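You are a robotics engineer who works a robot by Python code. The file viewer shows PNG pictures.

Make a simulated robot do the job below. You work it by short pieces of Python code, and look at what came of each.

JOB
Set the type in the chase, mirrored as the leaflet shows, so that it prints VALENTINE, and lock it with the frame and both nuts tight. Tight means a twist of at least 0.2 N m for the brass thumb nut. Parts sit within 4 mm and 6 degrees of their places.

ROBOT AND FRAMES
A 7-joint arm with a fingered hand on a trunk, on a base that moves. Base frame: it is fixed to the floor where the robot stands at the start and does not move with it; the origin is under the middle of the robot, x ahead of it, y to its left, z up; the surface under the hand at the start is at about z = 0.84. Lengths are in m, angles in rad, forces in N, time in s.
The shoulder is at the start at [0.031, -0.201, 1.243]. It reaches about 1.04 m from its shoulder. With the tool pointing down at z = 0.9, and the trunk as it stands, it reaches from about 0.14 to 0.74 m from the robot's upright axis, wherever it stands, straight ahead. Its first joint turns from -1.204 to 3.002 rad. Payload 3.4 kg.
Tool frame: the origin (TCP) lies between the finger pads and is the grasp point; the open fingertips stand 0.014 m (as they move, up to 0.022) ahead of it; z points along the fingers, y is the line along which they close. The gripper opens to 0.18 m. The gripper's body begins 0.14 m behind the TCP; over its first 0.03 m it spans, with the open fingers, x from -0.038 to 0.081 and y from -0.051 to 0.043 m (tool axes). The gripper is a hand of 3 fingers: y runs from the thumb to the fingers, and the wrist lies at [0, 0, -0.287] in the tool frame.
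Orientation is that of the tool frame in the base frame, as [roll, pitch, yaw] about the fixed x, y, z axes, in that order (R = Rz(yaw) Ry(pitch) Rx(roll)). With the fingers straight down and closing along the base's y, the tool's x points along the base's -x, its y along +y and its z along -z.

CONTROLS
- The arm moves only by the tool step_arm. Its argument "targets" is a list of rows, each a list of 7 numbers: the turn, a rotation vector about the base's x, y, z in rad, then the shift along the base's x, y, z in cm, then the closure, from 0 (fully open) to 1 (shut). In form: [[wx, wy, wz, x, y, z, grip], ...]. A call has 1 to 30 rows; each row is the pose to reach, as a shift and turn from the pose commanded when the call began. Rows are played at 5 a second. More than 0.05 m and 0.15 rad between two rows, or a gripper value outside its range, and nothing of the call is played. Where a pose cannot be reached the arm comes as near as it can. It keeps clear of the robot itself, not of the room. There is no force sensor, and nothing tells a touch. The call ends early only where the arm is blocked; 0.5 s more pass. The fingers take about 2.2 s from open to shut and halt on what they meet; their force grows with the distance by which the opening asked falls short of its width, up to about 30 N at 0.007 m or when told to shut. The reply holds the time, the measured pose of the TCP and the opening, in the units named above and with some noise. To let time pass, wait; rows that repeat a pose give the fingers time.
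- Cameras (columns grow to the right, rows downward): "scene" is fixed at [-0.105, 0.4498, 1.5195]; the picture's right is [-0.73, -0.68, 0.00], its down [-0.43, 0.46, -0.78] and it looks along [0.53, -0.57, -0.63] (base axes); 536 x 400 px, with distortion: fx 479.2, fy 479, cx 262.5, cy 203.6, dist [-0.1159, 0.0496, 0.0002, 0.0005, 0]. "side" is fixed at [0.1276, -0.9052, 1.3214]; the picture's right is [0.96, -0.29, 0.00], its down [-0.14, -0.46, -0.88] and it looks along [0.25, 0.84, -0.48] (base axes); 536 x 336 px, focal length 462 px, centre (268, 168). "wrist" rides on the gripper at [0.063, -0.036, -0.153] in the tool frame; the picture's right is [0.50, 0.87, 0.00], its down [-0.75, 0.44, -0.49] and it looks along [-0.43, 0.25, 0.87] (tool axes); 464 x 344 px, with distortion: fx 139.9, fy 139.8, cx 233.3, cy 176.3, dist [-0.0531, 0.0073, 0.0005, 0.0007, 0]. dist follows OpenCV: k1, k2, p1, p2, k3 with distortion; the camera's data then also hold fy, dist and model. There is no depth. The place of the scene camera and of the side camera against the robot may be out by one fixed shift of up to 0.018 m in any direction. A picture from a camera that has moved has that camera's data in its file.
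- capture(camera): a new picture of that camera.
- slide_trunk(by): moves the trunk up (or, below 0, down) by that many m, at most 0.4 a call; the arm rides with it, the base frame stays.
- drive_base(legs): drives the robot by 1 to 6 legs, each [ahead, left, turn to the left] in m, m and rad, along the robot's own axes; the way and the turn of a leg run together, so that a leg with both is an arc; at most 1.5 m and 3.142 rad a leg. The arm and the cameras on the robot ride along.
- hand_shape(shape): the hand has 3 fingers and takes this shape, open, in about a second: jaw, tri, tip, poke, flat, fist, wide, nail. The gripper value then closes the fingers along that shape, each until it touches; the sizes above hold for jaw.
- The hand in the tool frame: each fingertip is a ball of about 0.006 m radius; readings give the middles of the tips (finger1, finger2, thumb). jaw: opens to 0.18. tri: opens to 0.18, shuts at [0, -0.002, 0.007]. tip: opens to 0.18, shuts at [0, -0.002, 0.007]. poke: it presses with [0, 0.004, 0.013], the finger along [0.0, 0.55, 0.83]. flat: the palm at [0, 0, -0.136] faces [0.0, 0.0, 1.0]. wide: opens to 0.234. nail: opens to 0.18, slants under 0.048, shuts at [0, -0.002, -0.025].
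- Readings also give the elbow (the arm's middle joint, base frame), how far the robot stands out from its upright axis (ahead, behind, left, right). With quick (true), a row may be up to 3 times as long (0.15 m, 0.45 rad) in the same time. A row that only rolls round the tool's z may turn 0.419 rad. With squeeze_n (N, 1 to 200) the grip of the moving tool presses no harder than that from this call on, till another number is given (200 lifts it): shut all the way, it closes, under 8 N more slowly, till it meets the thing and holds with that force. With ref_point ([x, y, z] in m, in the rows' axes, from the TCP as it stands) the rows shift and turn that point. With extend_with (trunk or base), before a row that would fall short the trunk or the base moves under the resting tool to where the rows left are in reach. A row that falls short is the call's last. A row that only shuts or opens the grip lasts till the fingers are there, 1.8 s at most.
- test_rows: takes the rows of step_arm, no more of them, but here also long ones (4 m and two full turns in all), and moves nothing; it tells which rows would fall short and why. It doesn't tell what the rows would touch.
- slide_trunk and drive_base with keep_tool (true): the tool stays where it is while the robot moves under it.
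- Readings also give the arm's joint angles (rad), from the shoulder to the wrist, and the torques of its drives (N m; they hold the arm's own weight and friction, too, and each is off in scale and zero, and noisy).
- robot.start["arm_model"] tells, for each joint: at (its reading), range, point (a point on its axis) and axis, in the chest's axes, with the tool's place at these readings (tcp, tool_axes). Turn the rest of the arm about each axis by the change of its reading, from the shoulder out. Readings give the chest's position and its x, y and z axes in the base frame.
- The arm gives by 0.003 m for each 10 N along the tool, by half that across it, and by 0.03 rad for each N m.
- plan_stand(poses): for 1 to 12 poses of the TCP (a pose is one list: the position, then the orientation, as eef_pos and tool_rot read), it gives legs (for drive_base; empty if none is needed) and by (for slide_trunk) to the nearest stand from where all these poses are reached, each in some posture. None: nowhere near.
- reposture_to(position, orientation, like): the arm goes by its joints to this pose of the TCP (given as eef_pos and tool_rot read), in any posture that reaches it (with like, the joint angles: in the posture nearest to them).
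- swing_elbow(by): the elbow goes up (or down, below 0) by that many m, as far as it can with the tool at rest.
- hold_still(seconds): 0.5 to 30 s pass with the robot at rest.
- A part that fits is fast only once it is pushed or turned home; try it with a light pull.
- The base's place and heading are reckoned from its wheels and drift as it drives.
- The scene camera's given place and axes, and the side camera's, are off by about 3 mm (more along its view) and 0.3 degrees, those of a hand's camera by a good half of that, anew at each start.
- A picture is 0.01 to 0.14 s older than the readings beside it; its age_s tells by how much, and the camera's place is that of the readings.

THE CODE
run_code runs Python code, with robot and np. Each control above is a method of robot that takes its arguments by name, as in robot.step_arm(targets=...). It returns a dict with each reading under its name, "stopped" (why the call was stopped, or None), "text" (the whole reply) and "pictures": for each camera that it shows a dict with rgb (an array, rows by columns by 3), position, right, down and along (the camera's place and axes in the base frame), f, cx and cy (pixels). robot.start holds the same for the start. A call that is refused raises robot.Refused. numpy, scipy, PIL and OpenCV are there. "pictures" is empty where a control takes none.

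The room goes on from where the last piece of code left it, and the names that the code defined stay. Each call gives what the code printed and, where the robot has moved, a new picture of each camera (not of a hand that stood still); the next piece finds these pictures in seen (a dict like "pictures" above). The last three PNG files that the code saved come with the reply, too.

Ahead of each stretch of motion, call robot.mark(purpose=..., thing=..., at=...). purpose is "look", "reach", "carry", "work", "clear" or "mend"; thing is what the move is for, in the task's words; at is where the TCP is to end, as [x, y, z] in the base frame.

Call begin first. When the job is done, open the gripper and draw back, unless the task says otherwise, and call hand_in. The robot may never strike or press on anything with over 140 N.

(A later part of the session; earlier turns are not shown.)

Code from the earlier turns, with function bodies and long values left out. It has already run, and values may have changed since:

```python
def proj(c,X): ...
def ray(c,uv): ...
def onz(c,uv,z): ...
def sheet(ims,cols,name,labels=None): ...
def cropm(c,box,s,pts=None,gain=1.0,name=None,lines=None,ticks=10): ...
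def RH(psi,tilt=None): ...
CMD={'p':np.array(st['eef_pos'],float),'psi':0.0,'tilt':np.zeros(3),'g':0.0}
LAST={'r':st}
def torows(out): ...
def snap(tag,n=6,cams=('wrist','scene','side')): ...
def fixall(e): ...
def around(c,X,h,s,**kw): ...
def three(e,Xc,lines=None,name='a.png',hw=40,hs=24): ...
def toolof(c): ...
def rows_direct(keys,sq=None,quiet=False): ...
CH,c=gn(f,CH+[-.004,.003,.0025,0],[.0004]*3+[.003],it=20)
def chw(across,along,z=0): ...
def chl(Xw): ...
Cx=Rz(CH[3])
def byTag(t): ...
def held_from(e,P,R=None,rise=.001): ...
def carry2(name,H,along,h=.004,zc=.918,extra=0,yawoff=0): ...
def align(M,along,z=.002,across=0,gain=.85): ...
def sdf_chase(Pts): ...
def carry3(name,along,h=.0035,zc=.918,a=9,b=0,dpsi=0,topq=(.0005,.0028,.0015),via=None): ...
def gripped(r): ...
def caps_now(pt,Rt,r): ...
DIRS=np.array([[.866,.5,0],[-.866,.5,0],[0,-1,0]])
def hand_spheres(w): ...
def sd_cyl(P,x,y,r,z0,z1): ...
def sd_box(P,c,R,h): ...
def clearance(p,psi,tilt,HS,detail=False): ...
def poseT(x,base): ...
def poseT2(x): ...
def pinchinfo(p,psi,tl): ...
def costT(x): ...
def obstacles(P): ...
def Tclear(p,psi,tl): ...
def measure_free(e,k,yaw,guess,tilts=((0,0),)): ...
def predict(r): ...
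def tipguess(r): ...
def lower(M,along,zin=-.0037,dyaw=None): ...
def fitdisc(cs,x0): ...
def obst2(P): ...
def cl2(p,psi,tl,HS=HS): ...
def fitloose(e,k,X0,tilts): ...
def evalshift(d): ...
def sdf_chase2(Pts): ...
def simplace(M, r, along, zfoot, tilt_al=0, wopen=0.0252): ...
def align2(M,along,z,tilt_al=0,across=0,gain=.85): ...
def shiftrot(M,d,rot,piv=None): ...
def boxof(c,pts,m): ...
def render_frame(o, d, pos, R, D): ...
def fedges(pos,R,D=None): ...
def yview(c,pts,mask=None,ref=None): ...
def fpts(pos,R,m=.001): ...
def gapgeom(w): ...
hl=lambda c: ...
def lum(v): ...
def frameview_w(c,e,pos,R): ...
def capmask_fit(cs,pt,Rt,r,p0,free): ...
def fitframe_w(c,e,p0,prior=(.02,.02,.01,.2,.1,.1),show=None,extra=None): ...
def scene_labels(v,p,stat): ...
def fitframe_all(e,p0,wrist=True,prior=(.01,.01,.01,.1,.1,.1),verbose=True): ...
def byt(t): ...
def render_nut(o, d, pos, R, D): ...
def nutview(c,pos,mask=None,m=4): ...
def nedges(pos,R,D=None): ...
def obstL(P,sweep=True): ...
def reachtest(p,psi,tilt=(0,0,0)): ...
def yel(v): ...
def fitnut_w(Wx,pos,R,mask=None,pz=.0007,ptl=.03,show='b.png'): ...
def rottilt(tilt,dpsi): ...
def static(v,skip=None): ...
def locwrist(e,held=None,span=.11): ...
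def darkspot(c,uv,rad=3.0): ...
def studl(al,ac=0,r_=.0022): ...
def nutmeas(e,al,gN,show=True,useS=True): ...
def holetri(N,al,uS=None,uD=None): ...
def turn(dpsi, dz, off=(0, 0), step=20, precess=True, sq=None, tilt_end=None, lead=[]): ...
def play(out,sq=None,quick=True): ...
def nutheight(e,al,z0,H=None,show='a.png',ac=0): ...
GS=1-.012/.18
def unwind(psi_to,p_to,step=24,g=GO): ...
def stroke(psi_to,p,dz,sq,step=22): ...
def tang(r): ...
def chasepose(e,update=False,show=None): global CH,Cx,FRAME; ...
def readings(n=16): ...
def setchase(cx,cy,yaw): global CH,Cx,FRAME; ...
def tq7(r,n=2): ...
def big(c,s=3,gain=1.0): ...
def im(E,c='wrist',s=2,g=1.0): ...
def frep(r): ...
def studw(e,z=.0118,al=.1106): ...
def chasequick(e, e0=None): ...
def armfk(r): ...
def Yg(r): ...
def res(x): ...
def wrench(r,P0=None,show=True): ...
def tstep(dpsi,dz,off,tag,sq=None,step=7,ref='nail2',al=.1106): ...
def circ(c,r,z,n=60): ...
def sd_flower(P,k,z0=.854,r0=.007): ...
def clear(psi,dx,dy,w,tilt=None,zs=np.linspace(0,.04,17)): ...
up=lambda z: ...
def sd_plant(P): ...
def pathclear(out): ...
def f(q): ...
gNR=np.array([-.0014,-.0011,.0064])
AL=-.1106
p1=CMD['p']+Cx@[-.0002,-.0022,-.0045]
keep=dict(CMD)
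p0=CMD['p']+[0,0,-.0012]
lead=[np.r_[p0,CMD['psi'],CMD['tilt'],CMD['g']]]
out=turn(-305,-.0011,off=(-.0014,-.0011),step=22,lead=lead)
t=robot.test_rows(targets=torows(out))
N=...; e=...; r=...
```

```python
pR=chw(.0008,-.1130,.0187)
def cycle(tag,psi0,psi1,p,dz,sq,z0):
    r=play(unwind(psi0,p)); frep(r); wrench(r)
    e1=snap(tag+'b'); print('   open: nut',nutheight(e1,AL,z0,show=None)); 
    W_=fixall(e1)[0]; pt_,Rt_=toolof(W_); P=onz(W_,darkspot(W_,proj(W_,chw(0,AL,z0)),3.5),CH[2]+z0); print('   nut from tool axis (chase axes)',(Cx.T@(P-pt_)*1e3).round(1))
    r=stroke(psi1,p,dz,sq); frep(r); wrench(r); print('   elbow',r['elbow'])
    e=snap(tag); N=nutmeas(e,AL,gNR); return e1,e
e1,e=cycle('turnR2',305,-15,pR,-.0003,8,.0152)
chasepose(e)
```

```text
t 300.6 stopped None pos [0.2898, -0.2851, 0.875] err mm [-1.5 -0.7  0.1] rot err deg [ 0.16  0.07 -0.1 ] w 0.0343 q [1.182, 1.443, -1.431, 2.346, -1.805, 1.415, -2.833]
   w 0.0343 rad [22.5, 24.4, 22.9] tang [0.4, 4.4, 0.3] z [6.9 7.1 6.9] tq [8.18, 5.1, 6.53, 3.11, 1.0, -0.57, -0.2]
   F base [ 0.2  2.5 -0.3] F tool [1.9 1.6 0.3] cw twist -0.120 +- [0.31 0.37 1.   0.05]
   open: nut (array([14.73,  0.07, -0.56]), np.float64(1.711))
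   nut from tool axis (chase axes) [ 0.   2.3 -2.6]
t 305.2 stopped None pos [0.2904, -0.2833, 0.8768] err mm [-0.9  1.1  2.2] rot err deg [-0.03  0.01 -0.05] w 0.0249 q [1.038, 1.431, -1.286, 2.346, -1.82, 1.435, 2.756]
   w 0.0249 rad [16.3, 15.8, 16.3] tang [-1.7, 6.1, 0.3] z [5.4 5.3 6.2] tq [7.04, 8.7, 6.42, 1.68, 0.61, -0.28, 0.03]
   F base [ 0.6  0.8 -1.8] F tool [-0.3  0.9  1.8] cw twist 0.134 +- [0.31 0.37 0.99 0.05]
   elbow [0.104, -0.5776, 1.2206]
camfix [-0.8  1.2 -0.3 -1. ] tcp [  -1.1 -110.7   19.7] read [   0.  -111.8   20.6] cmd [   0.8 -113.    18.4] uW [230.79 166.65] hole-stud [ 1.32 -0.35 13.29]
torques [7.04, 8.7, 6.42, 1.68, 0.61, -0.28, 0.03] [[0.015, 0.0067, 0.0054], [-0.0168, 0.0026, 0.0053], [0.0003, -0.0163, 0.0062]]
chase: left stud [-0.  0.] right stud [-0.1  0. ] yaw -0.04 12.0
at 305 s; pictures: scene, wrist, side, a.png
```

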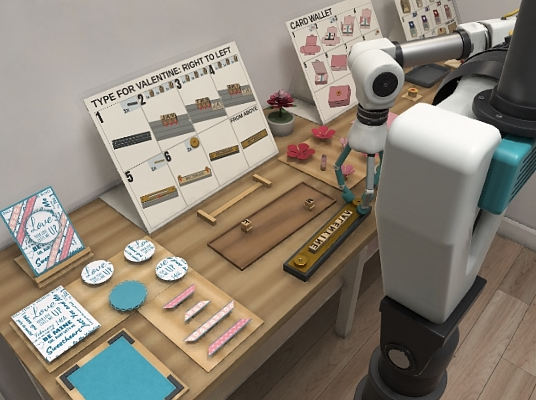

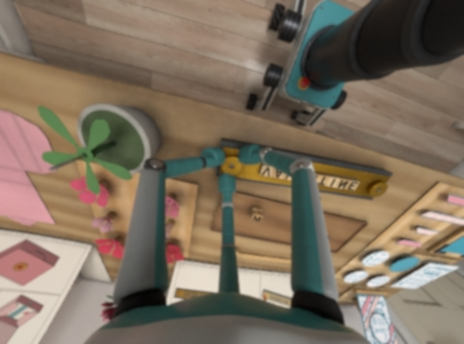

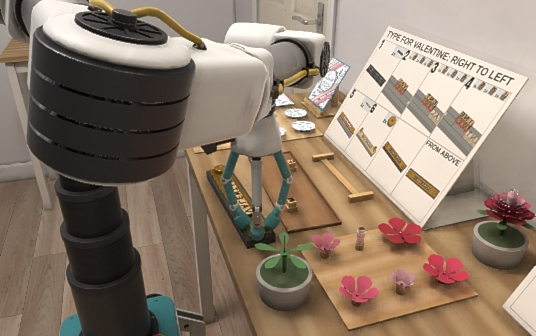

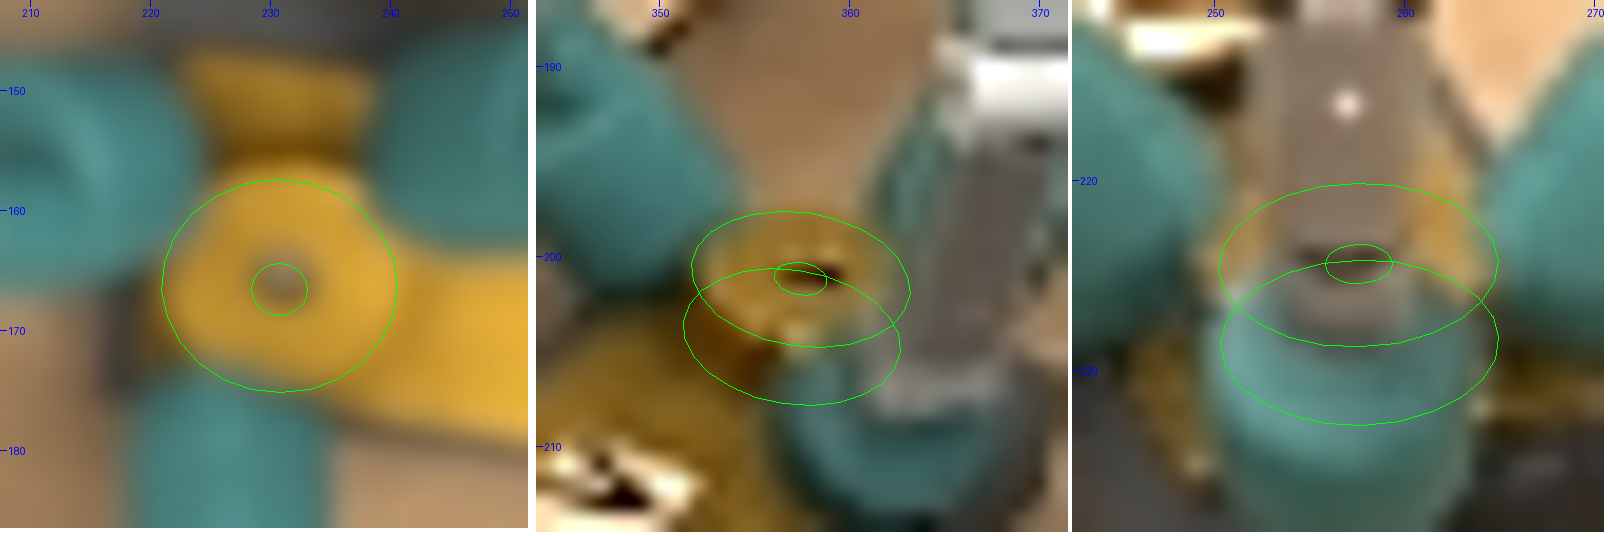

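```python
print(LAST['r']['chest position'],byt('onNR')['r']['chest position'],byt('turnR2b')['r']['chest position'])
def unwind2(psi_to,p_to,step=24,g=1-35/180,lift=.003):
    p0=CMD['p']; dpsi=psi_to-CMD['psi']; n=int(np.ceil(abs(dpsi)/step))+1; w=np.ones(n); w[0]=w[-1]=.5; s=np.cumsum(w)/w.sum()
    out=[np.r_[p0+[0,0,lift*.4],CMD['psi'],CMD['tilt'],g]]
    for i,a in enumerate(s):
        b=min(1,a*2.5); h=lift*min(1,(n-1-i)/2); out.append(np.r_[p0+(p_to-p0)*b+[0,0,h],CMD['psi']+dpsi*a,CMD['tilt']*(1-b),g])
    return out
def back(tag,psi0,p,z0):
    r=play(unwind2(psi0,p)); frep(r); wrench(r); print('   chest',r['chest position'])
    e1=snap(tag); print('   open: nut',nutheight(e1,AL,z0,show='b.png')); 
    W_=fixall(e1)[0]; pt_,Rt_=toolof(W_); P=onz(W_,darkspot(W_,proj(W_,chw(0,AL,z0)),3.5),CH[2]+z0); print('   nut from tool axis (chase axes)',(Cx.T@(P-pt_)*1e3).round(1),'tool',(chl(pt_)*1e3).round(1))
    three(e1,chw(0,AL,z0),hw=28,hs=14); return e1
pR=chw(.001,-.1120,.0190)
e=back('turnR3b',300,pR,.014)
```

```text
[0.0103, -0.0066, 1.2591] [0.0113, -0.0081, 1.2524] [0.011, -0.0068, 1.2578]
t 309.0 stopped None pos [0.2888, -0.282, 0.877] err mm [-2.6  1.4  1.8] rot err deg [0.13 0.12 0.38] w 0.0342 q [1.178, 1.435, -1.424, 2.349, -1.805, 1.422, -2.742]
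   w 0.0342 rad [23.7, 23.8, 22.4] tang [0.2, 0.1, -0.3] z [6.9 7.2 6.8] tq [8.27, 6.4, 6.63, 1.81, 0.6, 0.11, -0.08]
   F base [ 0.2 -0.4  0.3] F tool [-0.4 -0.1 -0.3] cw twist 0.013 +- [0.31 0.37 1.   0.05]
   chest [0.0111, -0.006, 1.2573]
   open: nut (array([13.88,  0.25, -0.08]), np.float64(1.794))
   nut from tool axis (chase axes) [ 0.9 -1.4 -5.5] tool [   0.3 -110.9   19.5]
at 309 s; pictures: scene, wrist, side, b.png, a.png
```

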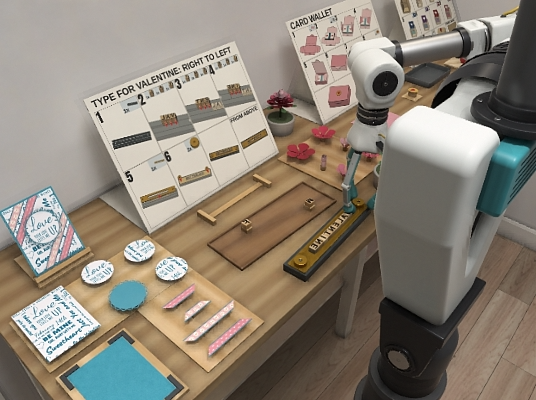

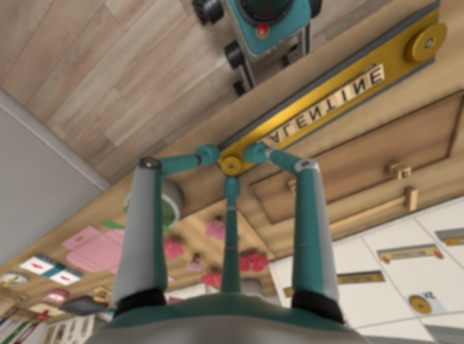

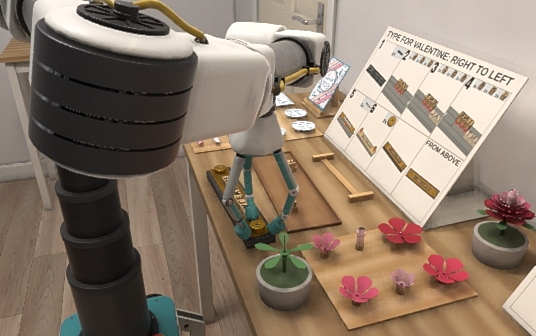

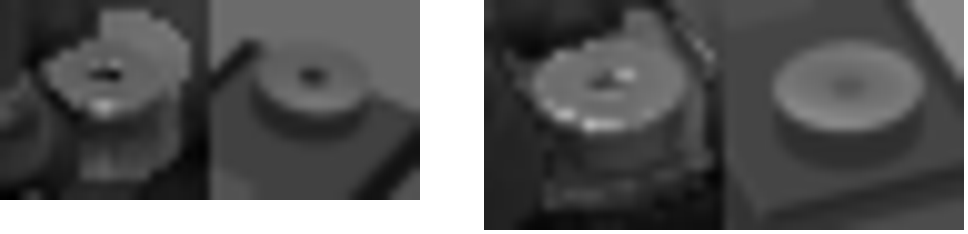

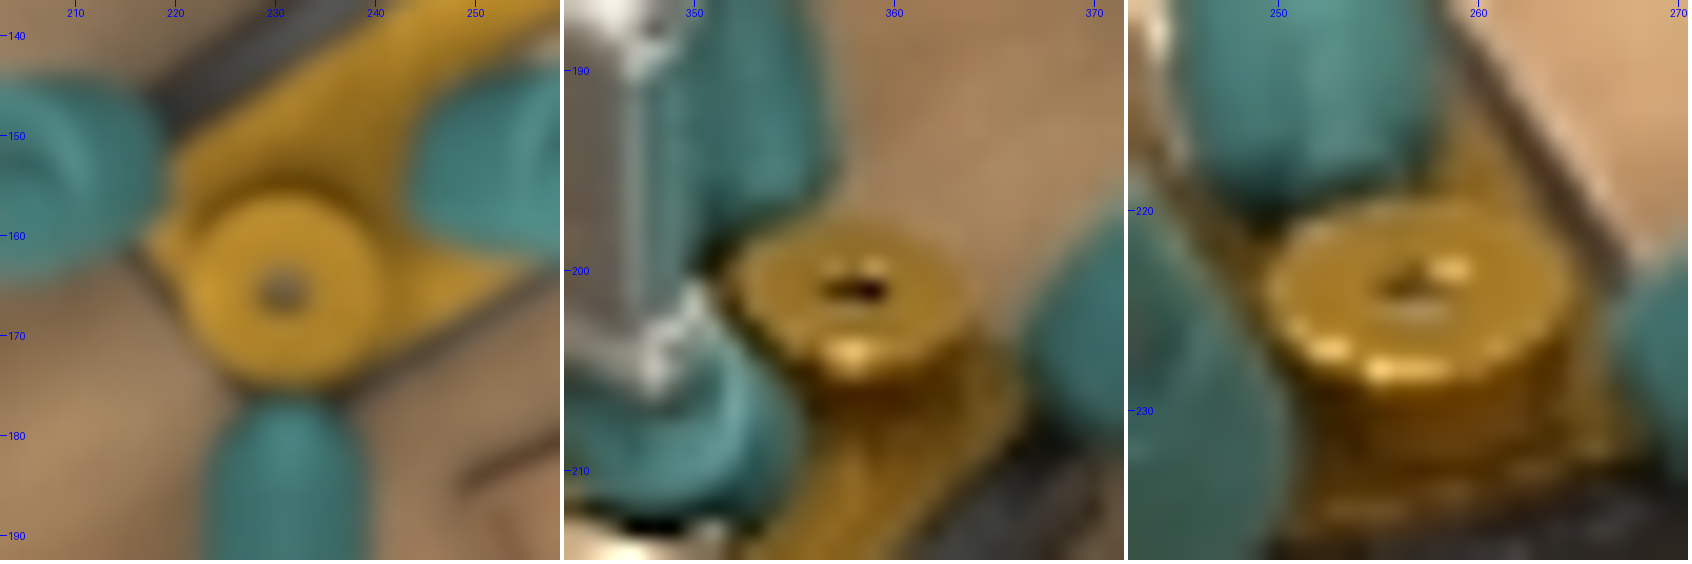

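```python
pR=chw(.0012,-.1125,.0190)
r=stroke(-12,pR,-.0004,8); frep(r); tw=wrench(r); e=snap('turnR3'); chasepose(e)
if -tw[3]<.2: e=back('turnR4b',300,pR,.013)
```

```text
t 313.4 stopped None pos [0.2887, -0.2853, 0.8759] err mm [-2.9 -1.4  1.1] rot err deg [ 0.19  0.19 -0.24] w 0.0232 q [1.009, 1.429, -1.257, 2.342, -1.819, 1.438, 2.7]
   w 0.0232 rad [14.8, 17.5, 14.2] tang [-2.9, 3.2, -0.2] z [6.3 6.1 5.9] tq [9.58, 8.1, 8.36, 2.29, 0.43, -1.45, 0.06]
   F base [4.  3.2 1.4] F tool [-3.2  3.9 -1.4] cw twist 0.148 +- [0.31 0.37 0.98 0.05]
chase: left stud [0.1 1.1] right stud [0.1 1.1] yaw 0.0 12.9
t 317.0 stopped None pos [0.2907, -0.2833, 0.8774] err mm [-0.9  0.6  2.2] rot err deg [0.08 0.09 0.21] w 0.0341 q [1.131, 1.433, -1.382, 2.346, -1.813, 1.421, -2.742]
   w 0.0341 rad [24.0, 24.7, 23.3] tang [-0.0, -0.0, 0.1] z [7.  8.2 6.8] tq [8.67, 6.87, 6.25, 2.15, 0.52, -0.03, -0.04]
   F base [ 0.4 -0.  -0.5] F tool [-0.2  0.4  0.5] cw twist 0.043 +- [0.31 0.37 0.99 0.05]
   chest [0.0092, -0.0079, 1.2609]
   open: nut (array([12.67,  0.62,  1.25]), np.float64(1.62))
   nut from tool axis (chase axes) [ 0.3 -1.1 -6.3] tool [   1.  -110.6   19.3]
at 317 s; pictures: scene, wrist, side, b.png, a.png
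```

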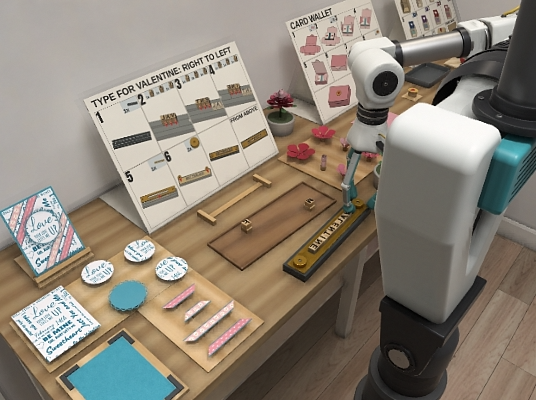

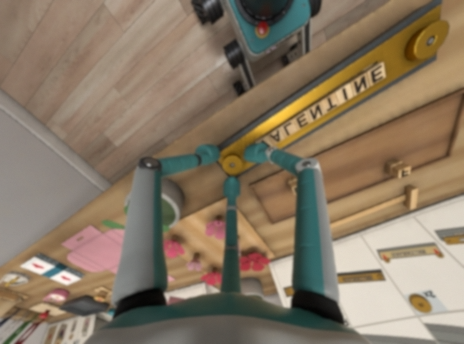

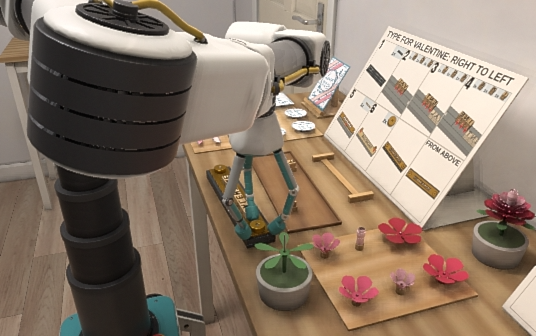

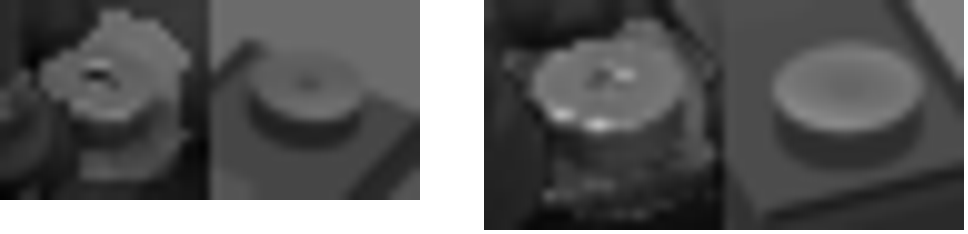

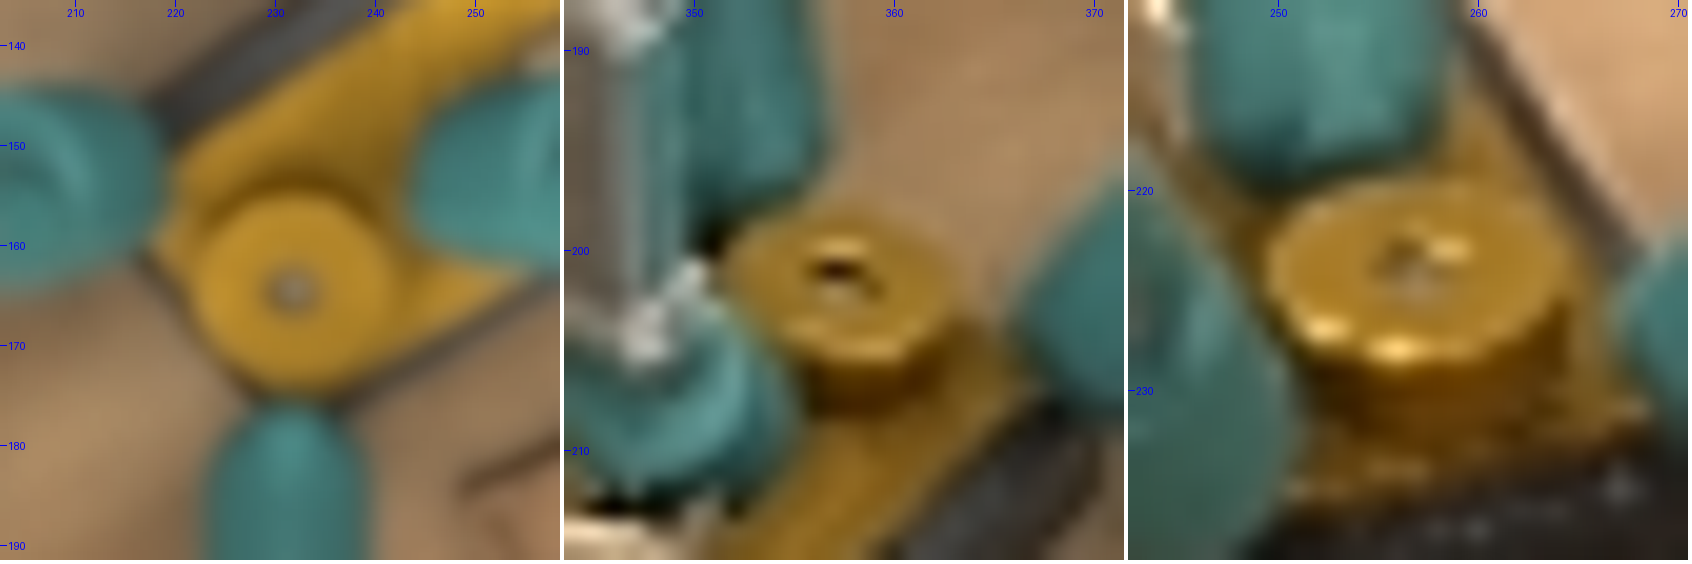

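```python
chasepose(e,update=True); print(nutheight(e,AL,.0128,show=None),nutheight(byt('turnR3b'),AL-.0011,.0138,show=None))
def nutintool(e,z0):
    W_=fixall(e)[0]; pt_,Rt_=toolof(W_); F=np.array(e['r']['fingertips']); D3=np.array([[.866,.5],[-.866,.5],[0,-1]]); rad=np.array([d@f[:2] for d,f in zip(D3,F)])
    o1=np.linalg.lstsq(np.c_[D3,np.ones(3)],rad,rcond=None)[0]
    P=onz(W_,darkspot(W_,proj(W_,chw(0,AL,z0)),3.5),CH[2]+z0); o2=Rt_.T@(P-pt_); print('   nut in tool: fingers',(o1*1e3).round(1),'camera',(o2*1e3).round(1)); return o1[:2],o2[:2]
r=rows_direct([dict(p=CMD['p']+Cx@[.0002,-.0006,0],g=GS)],sq=8); frep(r); wrench(r)
e=snap('gripR4'); o1,o2=nutintool(e,.0128); three(e,chw(0,AL,.0128),hw=28,hs=14)
```

```text
chase: left stud [0.2 1.2] right stud [0.  1.2] yaw -0.03 16.2
(array([12.6 ,  0.63,  0.11]), np.float64(1.625)) (array([13.83,  0.28, -0.15]), np.float64(1.819))
t 317.7 stopped None pos [0.2918, -0.2839, 0.8764] err mm [-0.1  0.6  1.2] rot err deg [ 0.1  -0.05 -0.08] w 0.0237 q [1.129, 1.433, -1.382, 2.344, -1.813, 1.419, -2.742]
   w 0.0237 rad [16.9, 16.1, 15.6] tang [0.2, -0.5, 0.3] z [7.5 6.5 6.4] tq [8.31, 8.07, 6.21, 1.75, 0.68, 0.12, -0.1]
   F base [-0.2 -0.5  0.1] F tool [-0.4 -0.4 -0.1] cw twist 0.005 +- [0.31 0.37 0.99 0.05]
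   nut in tool: fingers [ 0.4  0.6 16.2] camera [-0.1  0.1  7.5]
at 318 s; pictures: scene, wrist, side, a.png
```

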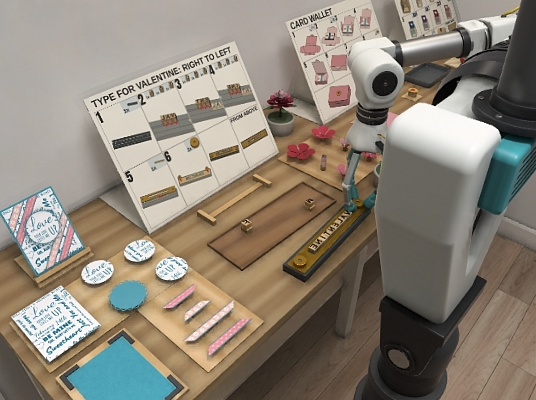

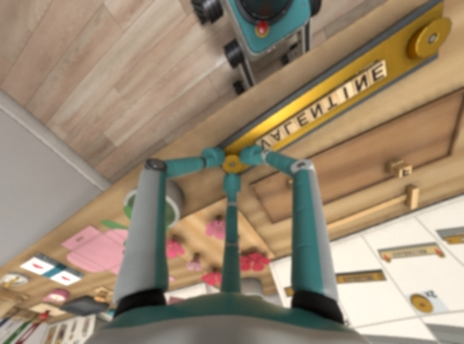

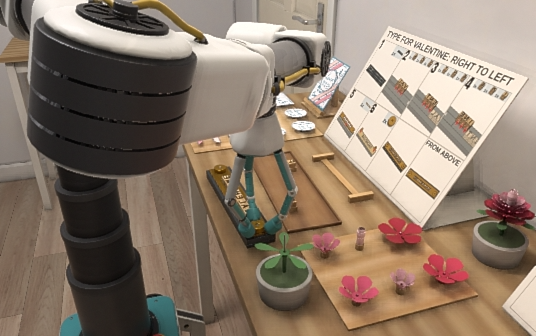

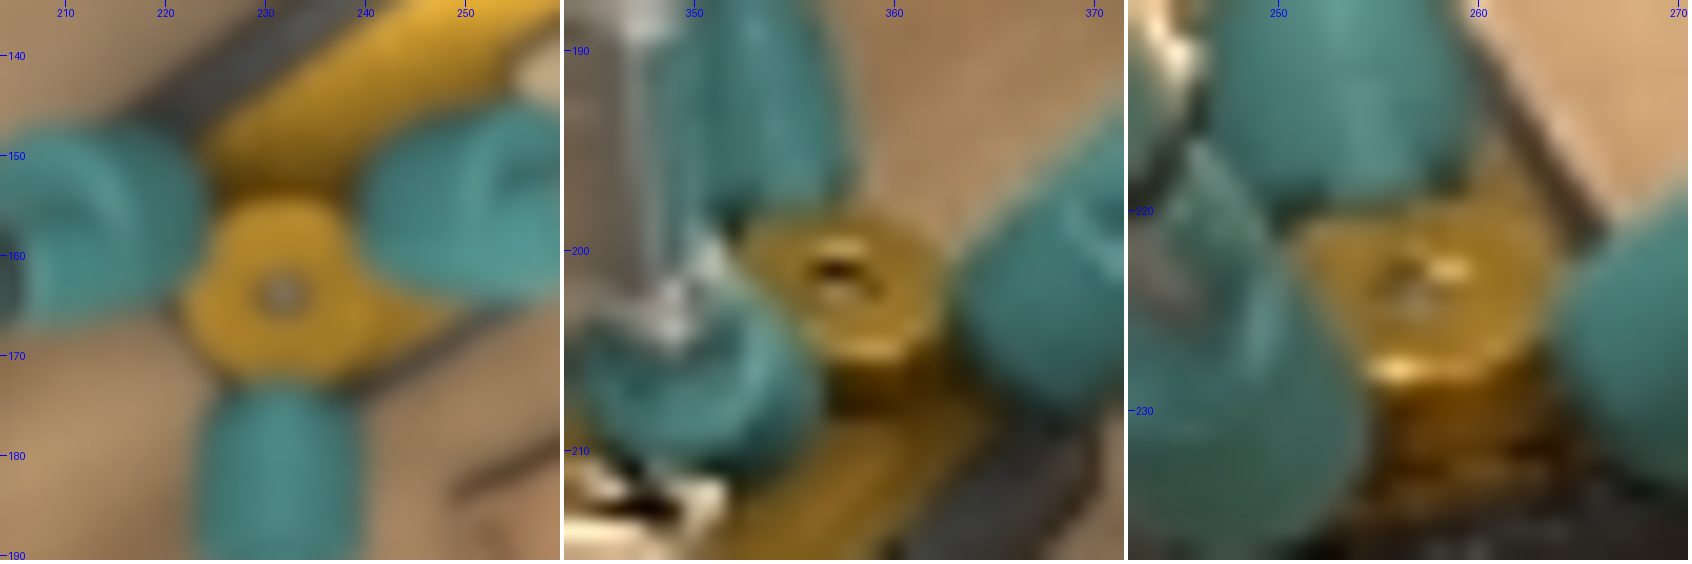

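```python
r=play(turn(-215,-.0009,off=(.0002,.0002),step=22)); frep(r); tw=wrench(r)
e=snap('turnR4a'); o1,o2=nutintool(e,.012); print(nutheight(e,AL,.012,show=None)); chasepose(e); three(e,chw(0,AL,.012),hw=28,hs=14)
```

```text
t 320.5 stopped None pos [0.2916, -0.2825, 0.8757] err mm [-0.6  1.5  1.4] rot err deg [ 0.4  -0.07 -0.23] w 0.0243 q [1.155, 1.438, -1.384, 2.351, -1.796, 1.429, 1.016]
   w 0.0243 rad [16.5, 15.8, 14.8] tang [-0.3, 0.0, 0.7] z [6.2 6.5 6.2] tq [8.67, 9.39, 7.27, 0.7, 0.03, 0.41, 0.07]
   F base [ 1.  -2.8  1.7] F tool [ 2.7 -1.2 -1.8] cw twist 0.178 +- [0.31 0.38 1.   0.05]
   nut in tool: fingers [ 0.4  0.9 15.7] camera [-1.5 -0.6  6. ]
(array([13.18,  5.85, -2.71]), np.float64(1.015))
chase: left stud [-0.  0.] right stud [0. 0.] yaw 0.0 13.2
at 320 s; pictures: scene, wrist, side, a.png
```

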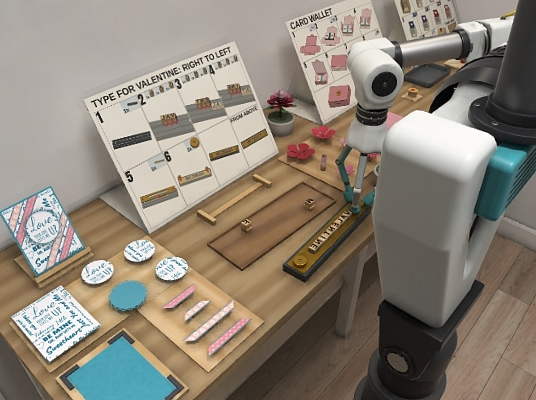

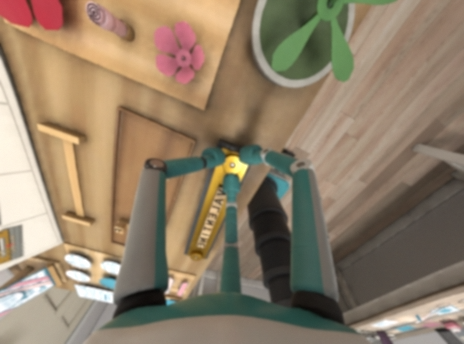

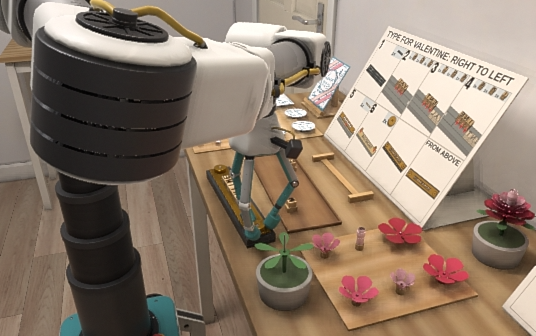

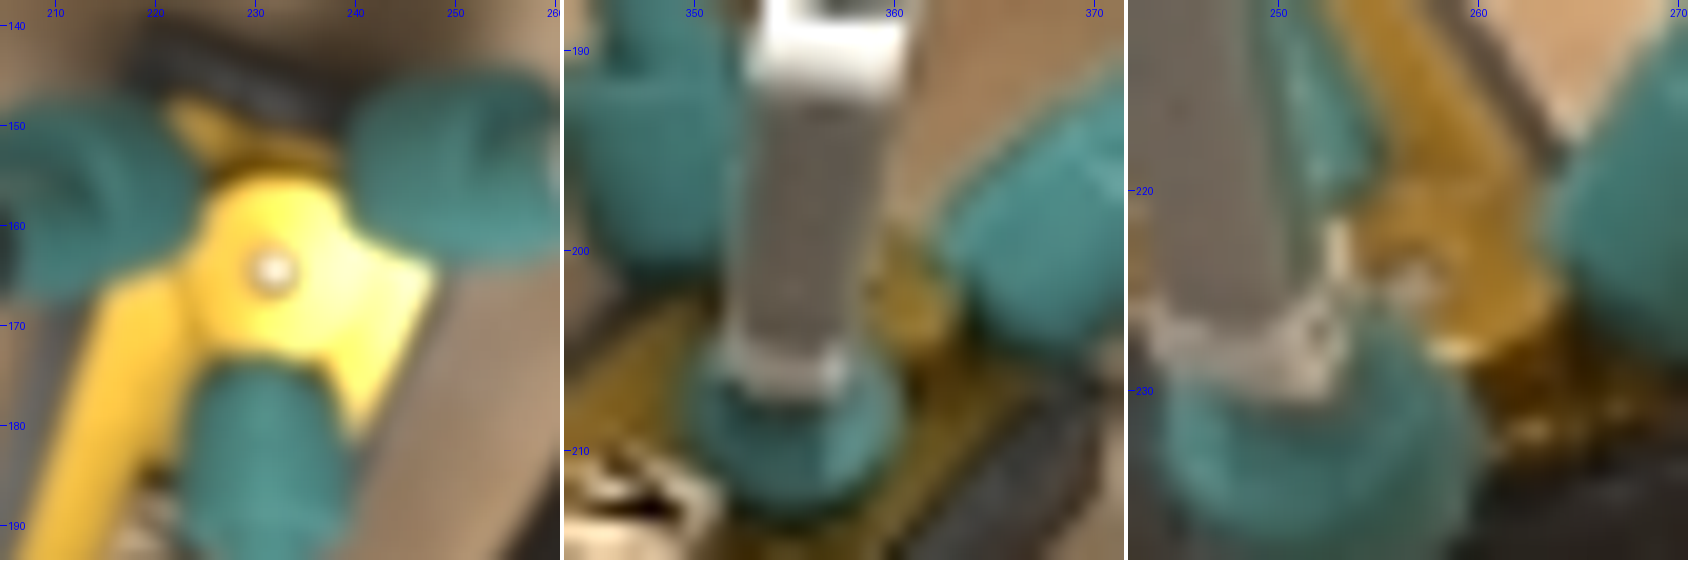

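```python
r=play(turn(-95,-.0008,off=(.0004,.0006),step=16)); frep(r); tw=wrench(r)
e=snap('turnR4'); o1,o2=nutintool(e,.0118); print(nutheight(e,AL,.0118,show=None)); chasepose(e); three(e,chw(0,AL,.012),hw=28,hs=14)
```

```text
t 322.4 stopped None pos [0.292, -0.284, 0.8757] err mm [0.2 1.  2.2] rot err deg [ 0.15 -0.03  0.11] w 0.0227 q [1.068, 1.442, -1.292, 2.351, -1.801, 1.442, 2.658]
   w 0.0227 rad [17.7, 16.0, 14.0] tang [-1.3, -1.5, -0.3] z [5.9 5.4 5.3] tq [6.54, 9.41, 5.59, 2.21, 0.73, 0.36, 0.1]
   F base [-1.3 -0.6 -1.7] F tool [ 1.2 -0.8  1.7] cw twist 0.190 +- [0.32 0.37 0.99 0.05]
code159:24: RuntimeWarning: invalid value encountered in divide
  bg=np.median(a[(rr>rad)&(rr<rad+1.6)]); w=np.clip(bg*.92-a,0,None)*(rr<rad+.5); uv=np.array([(w*xx).sum(),(w*yy).sum()])/w.sum()
Traceback (most recent call last):
  File "code219", line 3, in <module>
    e=snap('turnR4'); o1,o2=nutintool(e,.0118); print(nutheight(e,AL,.0118,show=None)); chasepose(e); three(e,chw(0,AL,.012),hw=28,hs=14)
                            ~~~~~~~~~^^^^^^^^^
  File "code217", line 6, in nutintool
    P=onz(W_,darkspot(W_,proj(W_,chw(0,AL,z0)),3.5),CH[2]+z0); o2=Rt_.T@(P-pt_); print('   nut in tool: fingers',(o1*1e3).round(1),'camera',(o2*1e3).round(1)); return o1[:2],o2[:2]
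             ~~~~~~~~^^^^^^^^^^^^^^^^^^^^^^^^^^^^^^
  File "code159", line 23, in darkspot
    yy,xx=np.mgrid[int(uv[1])-6:int(uv[1])+8,int(uv[0])-6:int(uv[0])+8]; a=im[yy,xx]; rr=np.hypot(xx-uv[0],yy-uv[1])
                   ~~~^^^^^^^
ValueError: cannot convert float NaN to integer
at 322 s; pictures: scene, wrist, side
```

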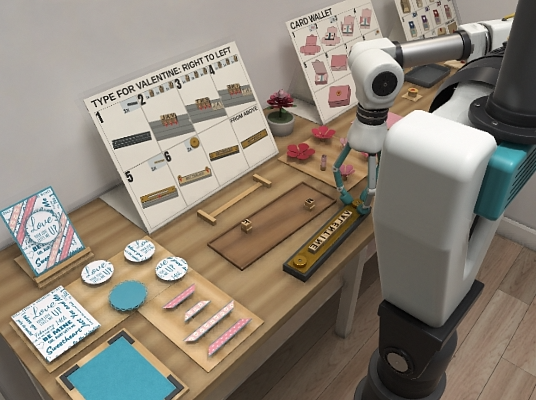

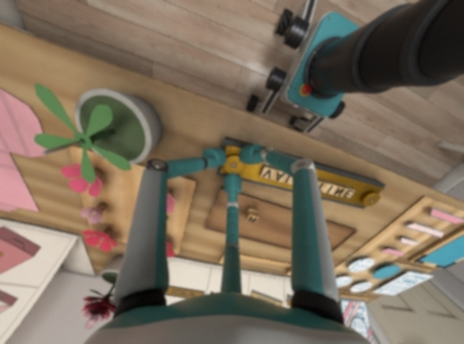

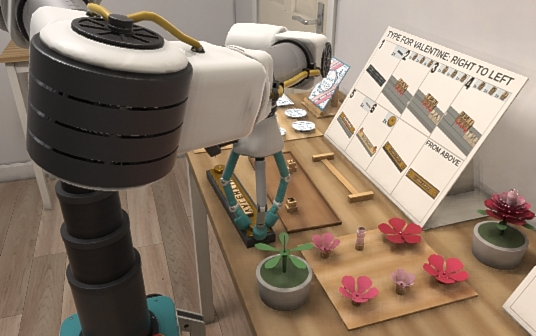

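```python
print(nutheight(e,AL,.0118,show=None)); chasepose(e); three(e,chw(0,AL,.012),hw=28,hs=14)
for t in['turnL2','turnL3','turnL4','turnL5','tightL1']:
    E=byt(t); print(t,E['r']['joint torques'][6],E['r']['fingertips'])
ims=[]
for t in['turnR1','turnR2','turnR3','turnR4']:
    S_=fixall(byt(t))[1]; ims.append(cropm(S_,(348,192,368,212),22,gain=1.4))
sheet(ims,4,'b.png',labels=['R1','R2','R3','R4'])
ims=[]
for t in['turnL1','turnL3','turnL4','turnL5','turnR1','turnR2','turnR3','turnR4']:
    W_=fixall(byt(t))[0]; ims.append(cropm(W_,(217,151,245,179),16,gain=1.2))
sheet(ims,4,'c.png',labels=['turnL1','turnL3','turnL4','turnL5','turnR1','turnR2','turnR3','turnR4'])
```

```text
(array([12.85, -0.58,  1.52]), np.float64(0.839))
chase: left stud [ 0.  -0.1] right stud [ 0.  -0.1] yaw 0.0 13.3
turnL2 -0.06 [[0.0141, 0.0071, 0.0065], [-0.0148, 0.0082, 0.0078], [0.0003, -0.0171, 0.0069]]
turnL3 -0.08 [[0.0147, 0.0079, 0.0073], [-0.0143, 0.0078, 0.007], [-0.0002, -0.0171, 0.0069]]
turnL4 -0.05 [[0.0134, 0.0089, 0.0077], [-0.0137, 0.008, 0.0068], [0.0004, -0.0158, 0.0062]]
turnL5 0.07 [[0.0154, 0.006, 0.0066], [-0.0138, 0.0068, 0.0072], [-0.0001, -0.0159, 0.0057]]
tightL1 0.12 [[0.0145, 0.0034, 0.0065], [-0.0102, 0.0109, 0.0075], [0.0002, -0.0158, 0.0059]]
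at 322 s; pictures: a.png, b.png, c.png
```

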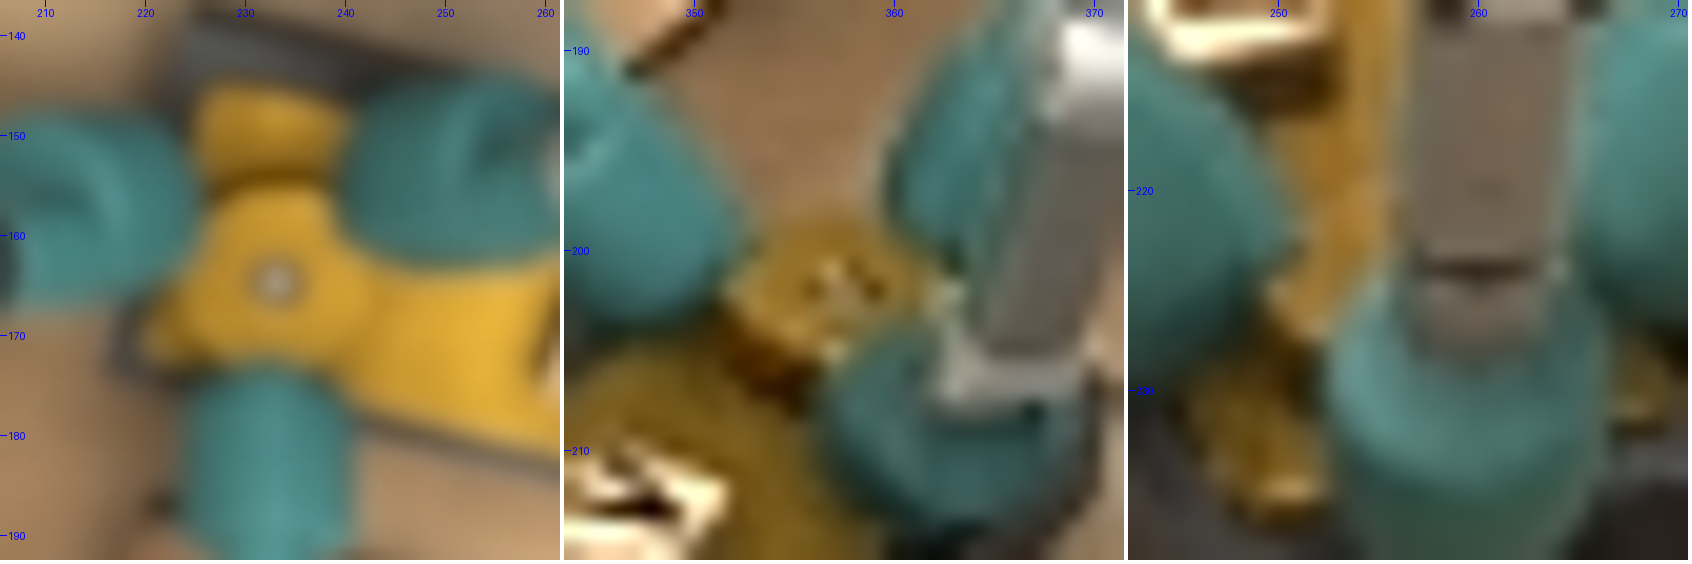

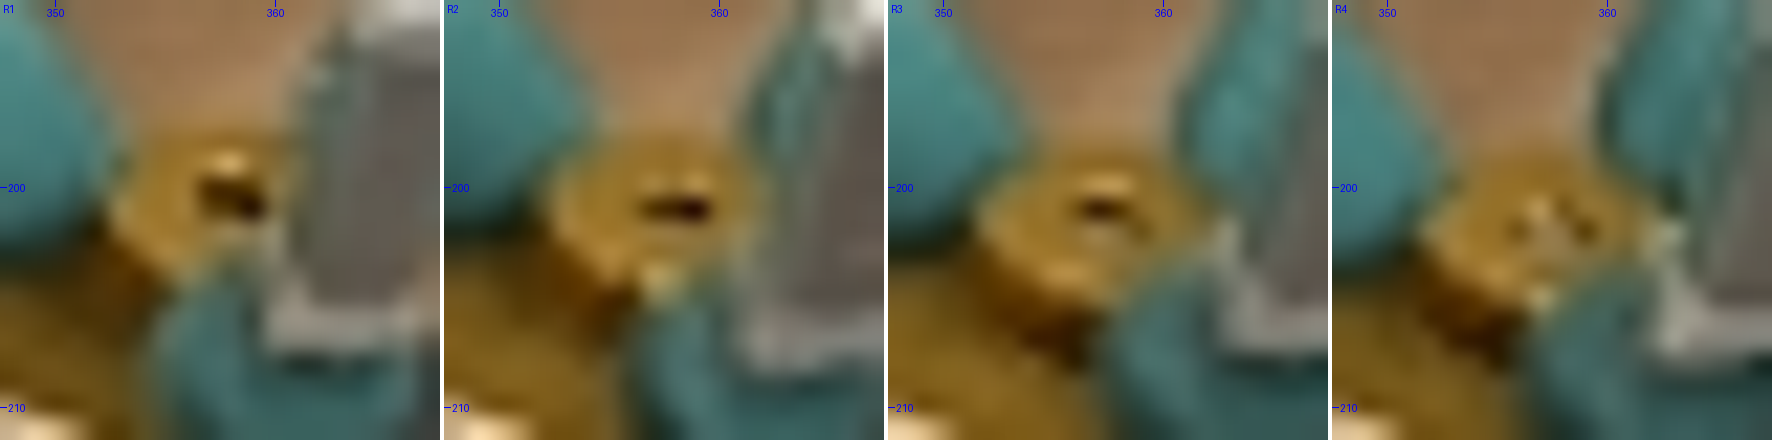

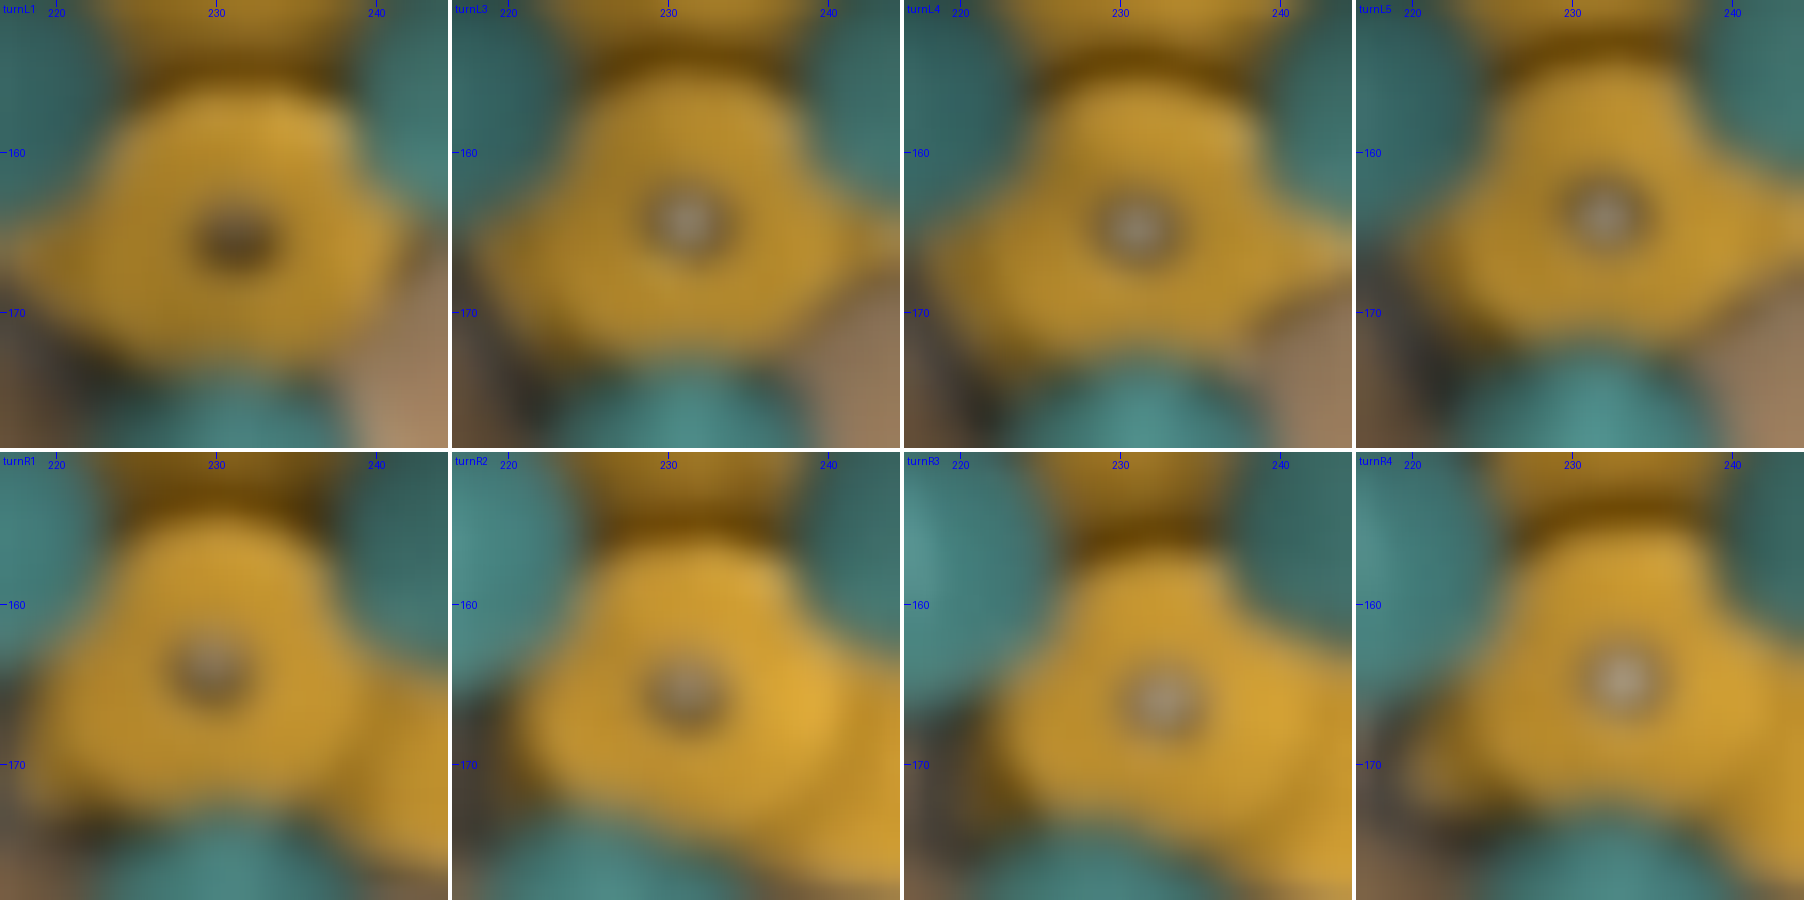

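```python
En=byt('nailL4'); Wn=fixall(En)[0]; ptn,Rtn=toolof(Wn)
def inplane(uv,i):
    d=Rtn.T@ray(Wn,np.array(uv,float)); o=Rtn.T@(Wn['position']-ptn); n=np.cross(DIRS[i],[0,0,1.]); P=o-d*(o@n)/(d@n); return np.array([P@DIRS[i],P[2]])
print('thumb knee',inplane((99,158),2)*1e3,'thumb dip',inplane((186,169),2)*1e3,'f1 knee',inplane((342,157.5),0)*1e3,'f1 dip',inplane((279,154.5),0)*1e3)
cropm(Wn,(70,130,380,200),6).save('a.png')
def nail_spheres(w):
    rho=w/2+.006; P=[];Rr=[]
    for i,rad in enumerate(DIRS):
        J=[(rho+.004,-.021),(rho+.02,-.032),(rho+.034,-.045 if i<2 else -.056),(.078+.4*(rho-.017),-.088),(.031,-.135)]
        for a,b,r_ in zip(J[:-1],J[1:],(.0105,.008,.009,.010)):
            for t in np.linspace(0,1,10): q=np.array(a)+(np.array(b)-a)*t; P.append(rad*q[0]+[0,0,q[1]]); Rr.append(r_)
    return np.array(P),np.array(Rr)
P,Rr=nail_spheres(.032)
for psi in(35,20,10,0,-10,-25):
    print(psi,[round((sd_plant(chw(0,AL,z)+P@RH(psi).T)-Rr).min()*1e3,1) for z in(-.017,0,.02)])
# open hand during the change of shape
for al,z,psi in[(AL,.03,33),(AL+.02,.05,33),(AL+.035,.05,33),(AL+.03,.05,45)]:
    P,Rr,tg=hand_spheres(.18); print(al,z,psi,round((sd_plant(chw(0,al,z)+P@RH(psi).T)-Rr).min()*1e3,1),round(min((sd_flower(chw(0,al,z)+P@RH(psi).T,n)-Rr).min() for n in('C','bud'))*1e3,1))
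```

```text
thumb knee [ 89.8757 -79.6004] thumb dip [ 43.5966 -48.4732] f1 knee [ 83.9521 -71.9561] f1 dip [ 53.6949 -27.3658]
35 [np.float64(26.8), np.float64(32.8), np.float64(40.0)]
20 [np.float64(10.3), np.float64(19.5), np.float64(29.9)]
10 [np.float64(3.6), np.float64(14.4), np.float64(26.0)]
0 [np.float64(1.7), np.float64(12.9), np.float64(24.9)]
-10 [np.float64(4.6), np.float64(15.1), np.float64(26.6)]
-25 [np.float64(17.3), np.float64(25.0), np.float64(34.0)]
-0.1106 0.03 33 18.7 4.3
-0.0906 0.05 33 27.6 19.6
-0.0756 0.05 33 38.5 26.3
-0.0806 0.05 45 57.4 23.2
at 322 s; pictures: a.png
```

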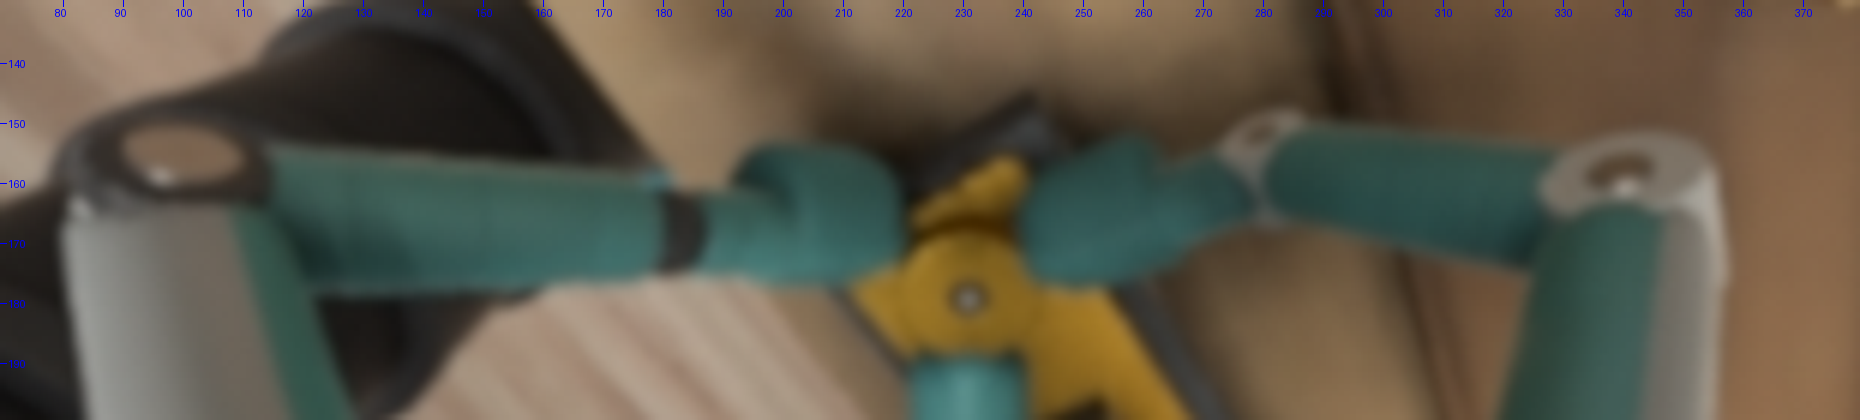

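```python
En=byt('nailL6'); Wn,Sn,Dn=fixall(En); ptn,Rtn=toolof(Wn)
def tp(i,r_,z): return ptn+Rtn@(DIRS[i]*r_+[0,0,z])
kn=[tp(2,.082,-.086),tp(0,.077,-.079),tp(1,.077,-.079)]
a=cropm(Sn,(255,210,345,290),10,pts=kn,gain=1.2); b=cropm(Dn,(170,110,270,195),9,pts=kn,gain=1.2); sheet([a,b],2,'a.png')
E4=byt('turnR4a'); W4=fixall(E4)[0]; E5=byt('turnR4'); W5=fixall(E5)[0]
tip=np.array([.3062,-.3751,.9169])
sheet([around(W4,tip,45,9,pts=[tip]),around(W5,tip,45,9,pts=[tip])],2,'b.png')
```

```text
at 322 s; pictures: a.png, b.png
```

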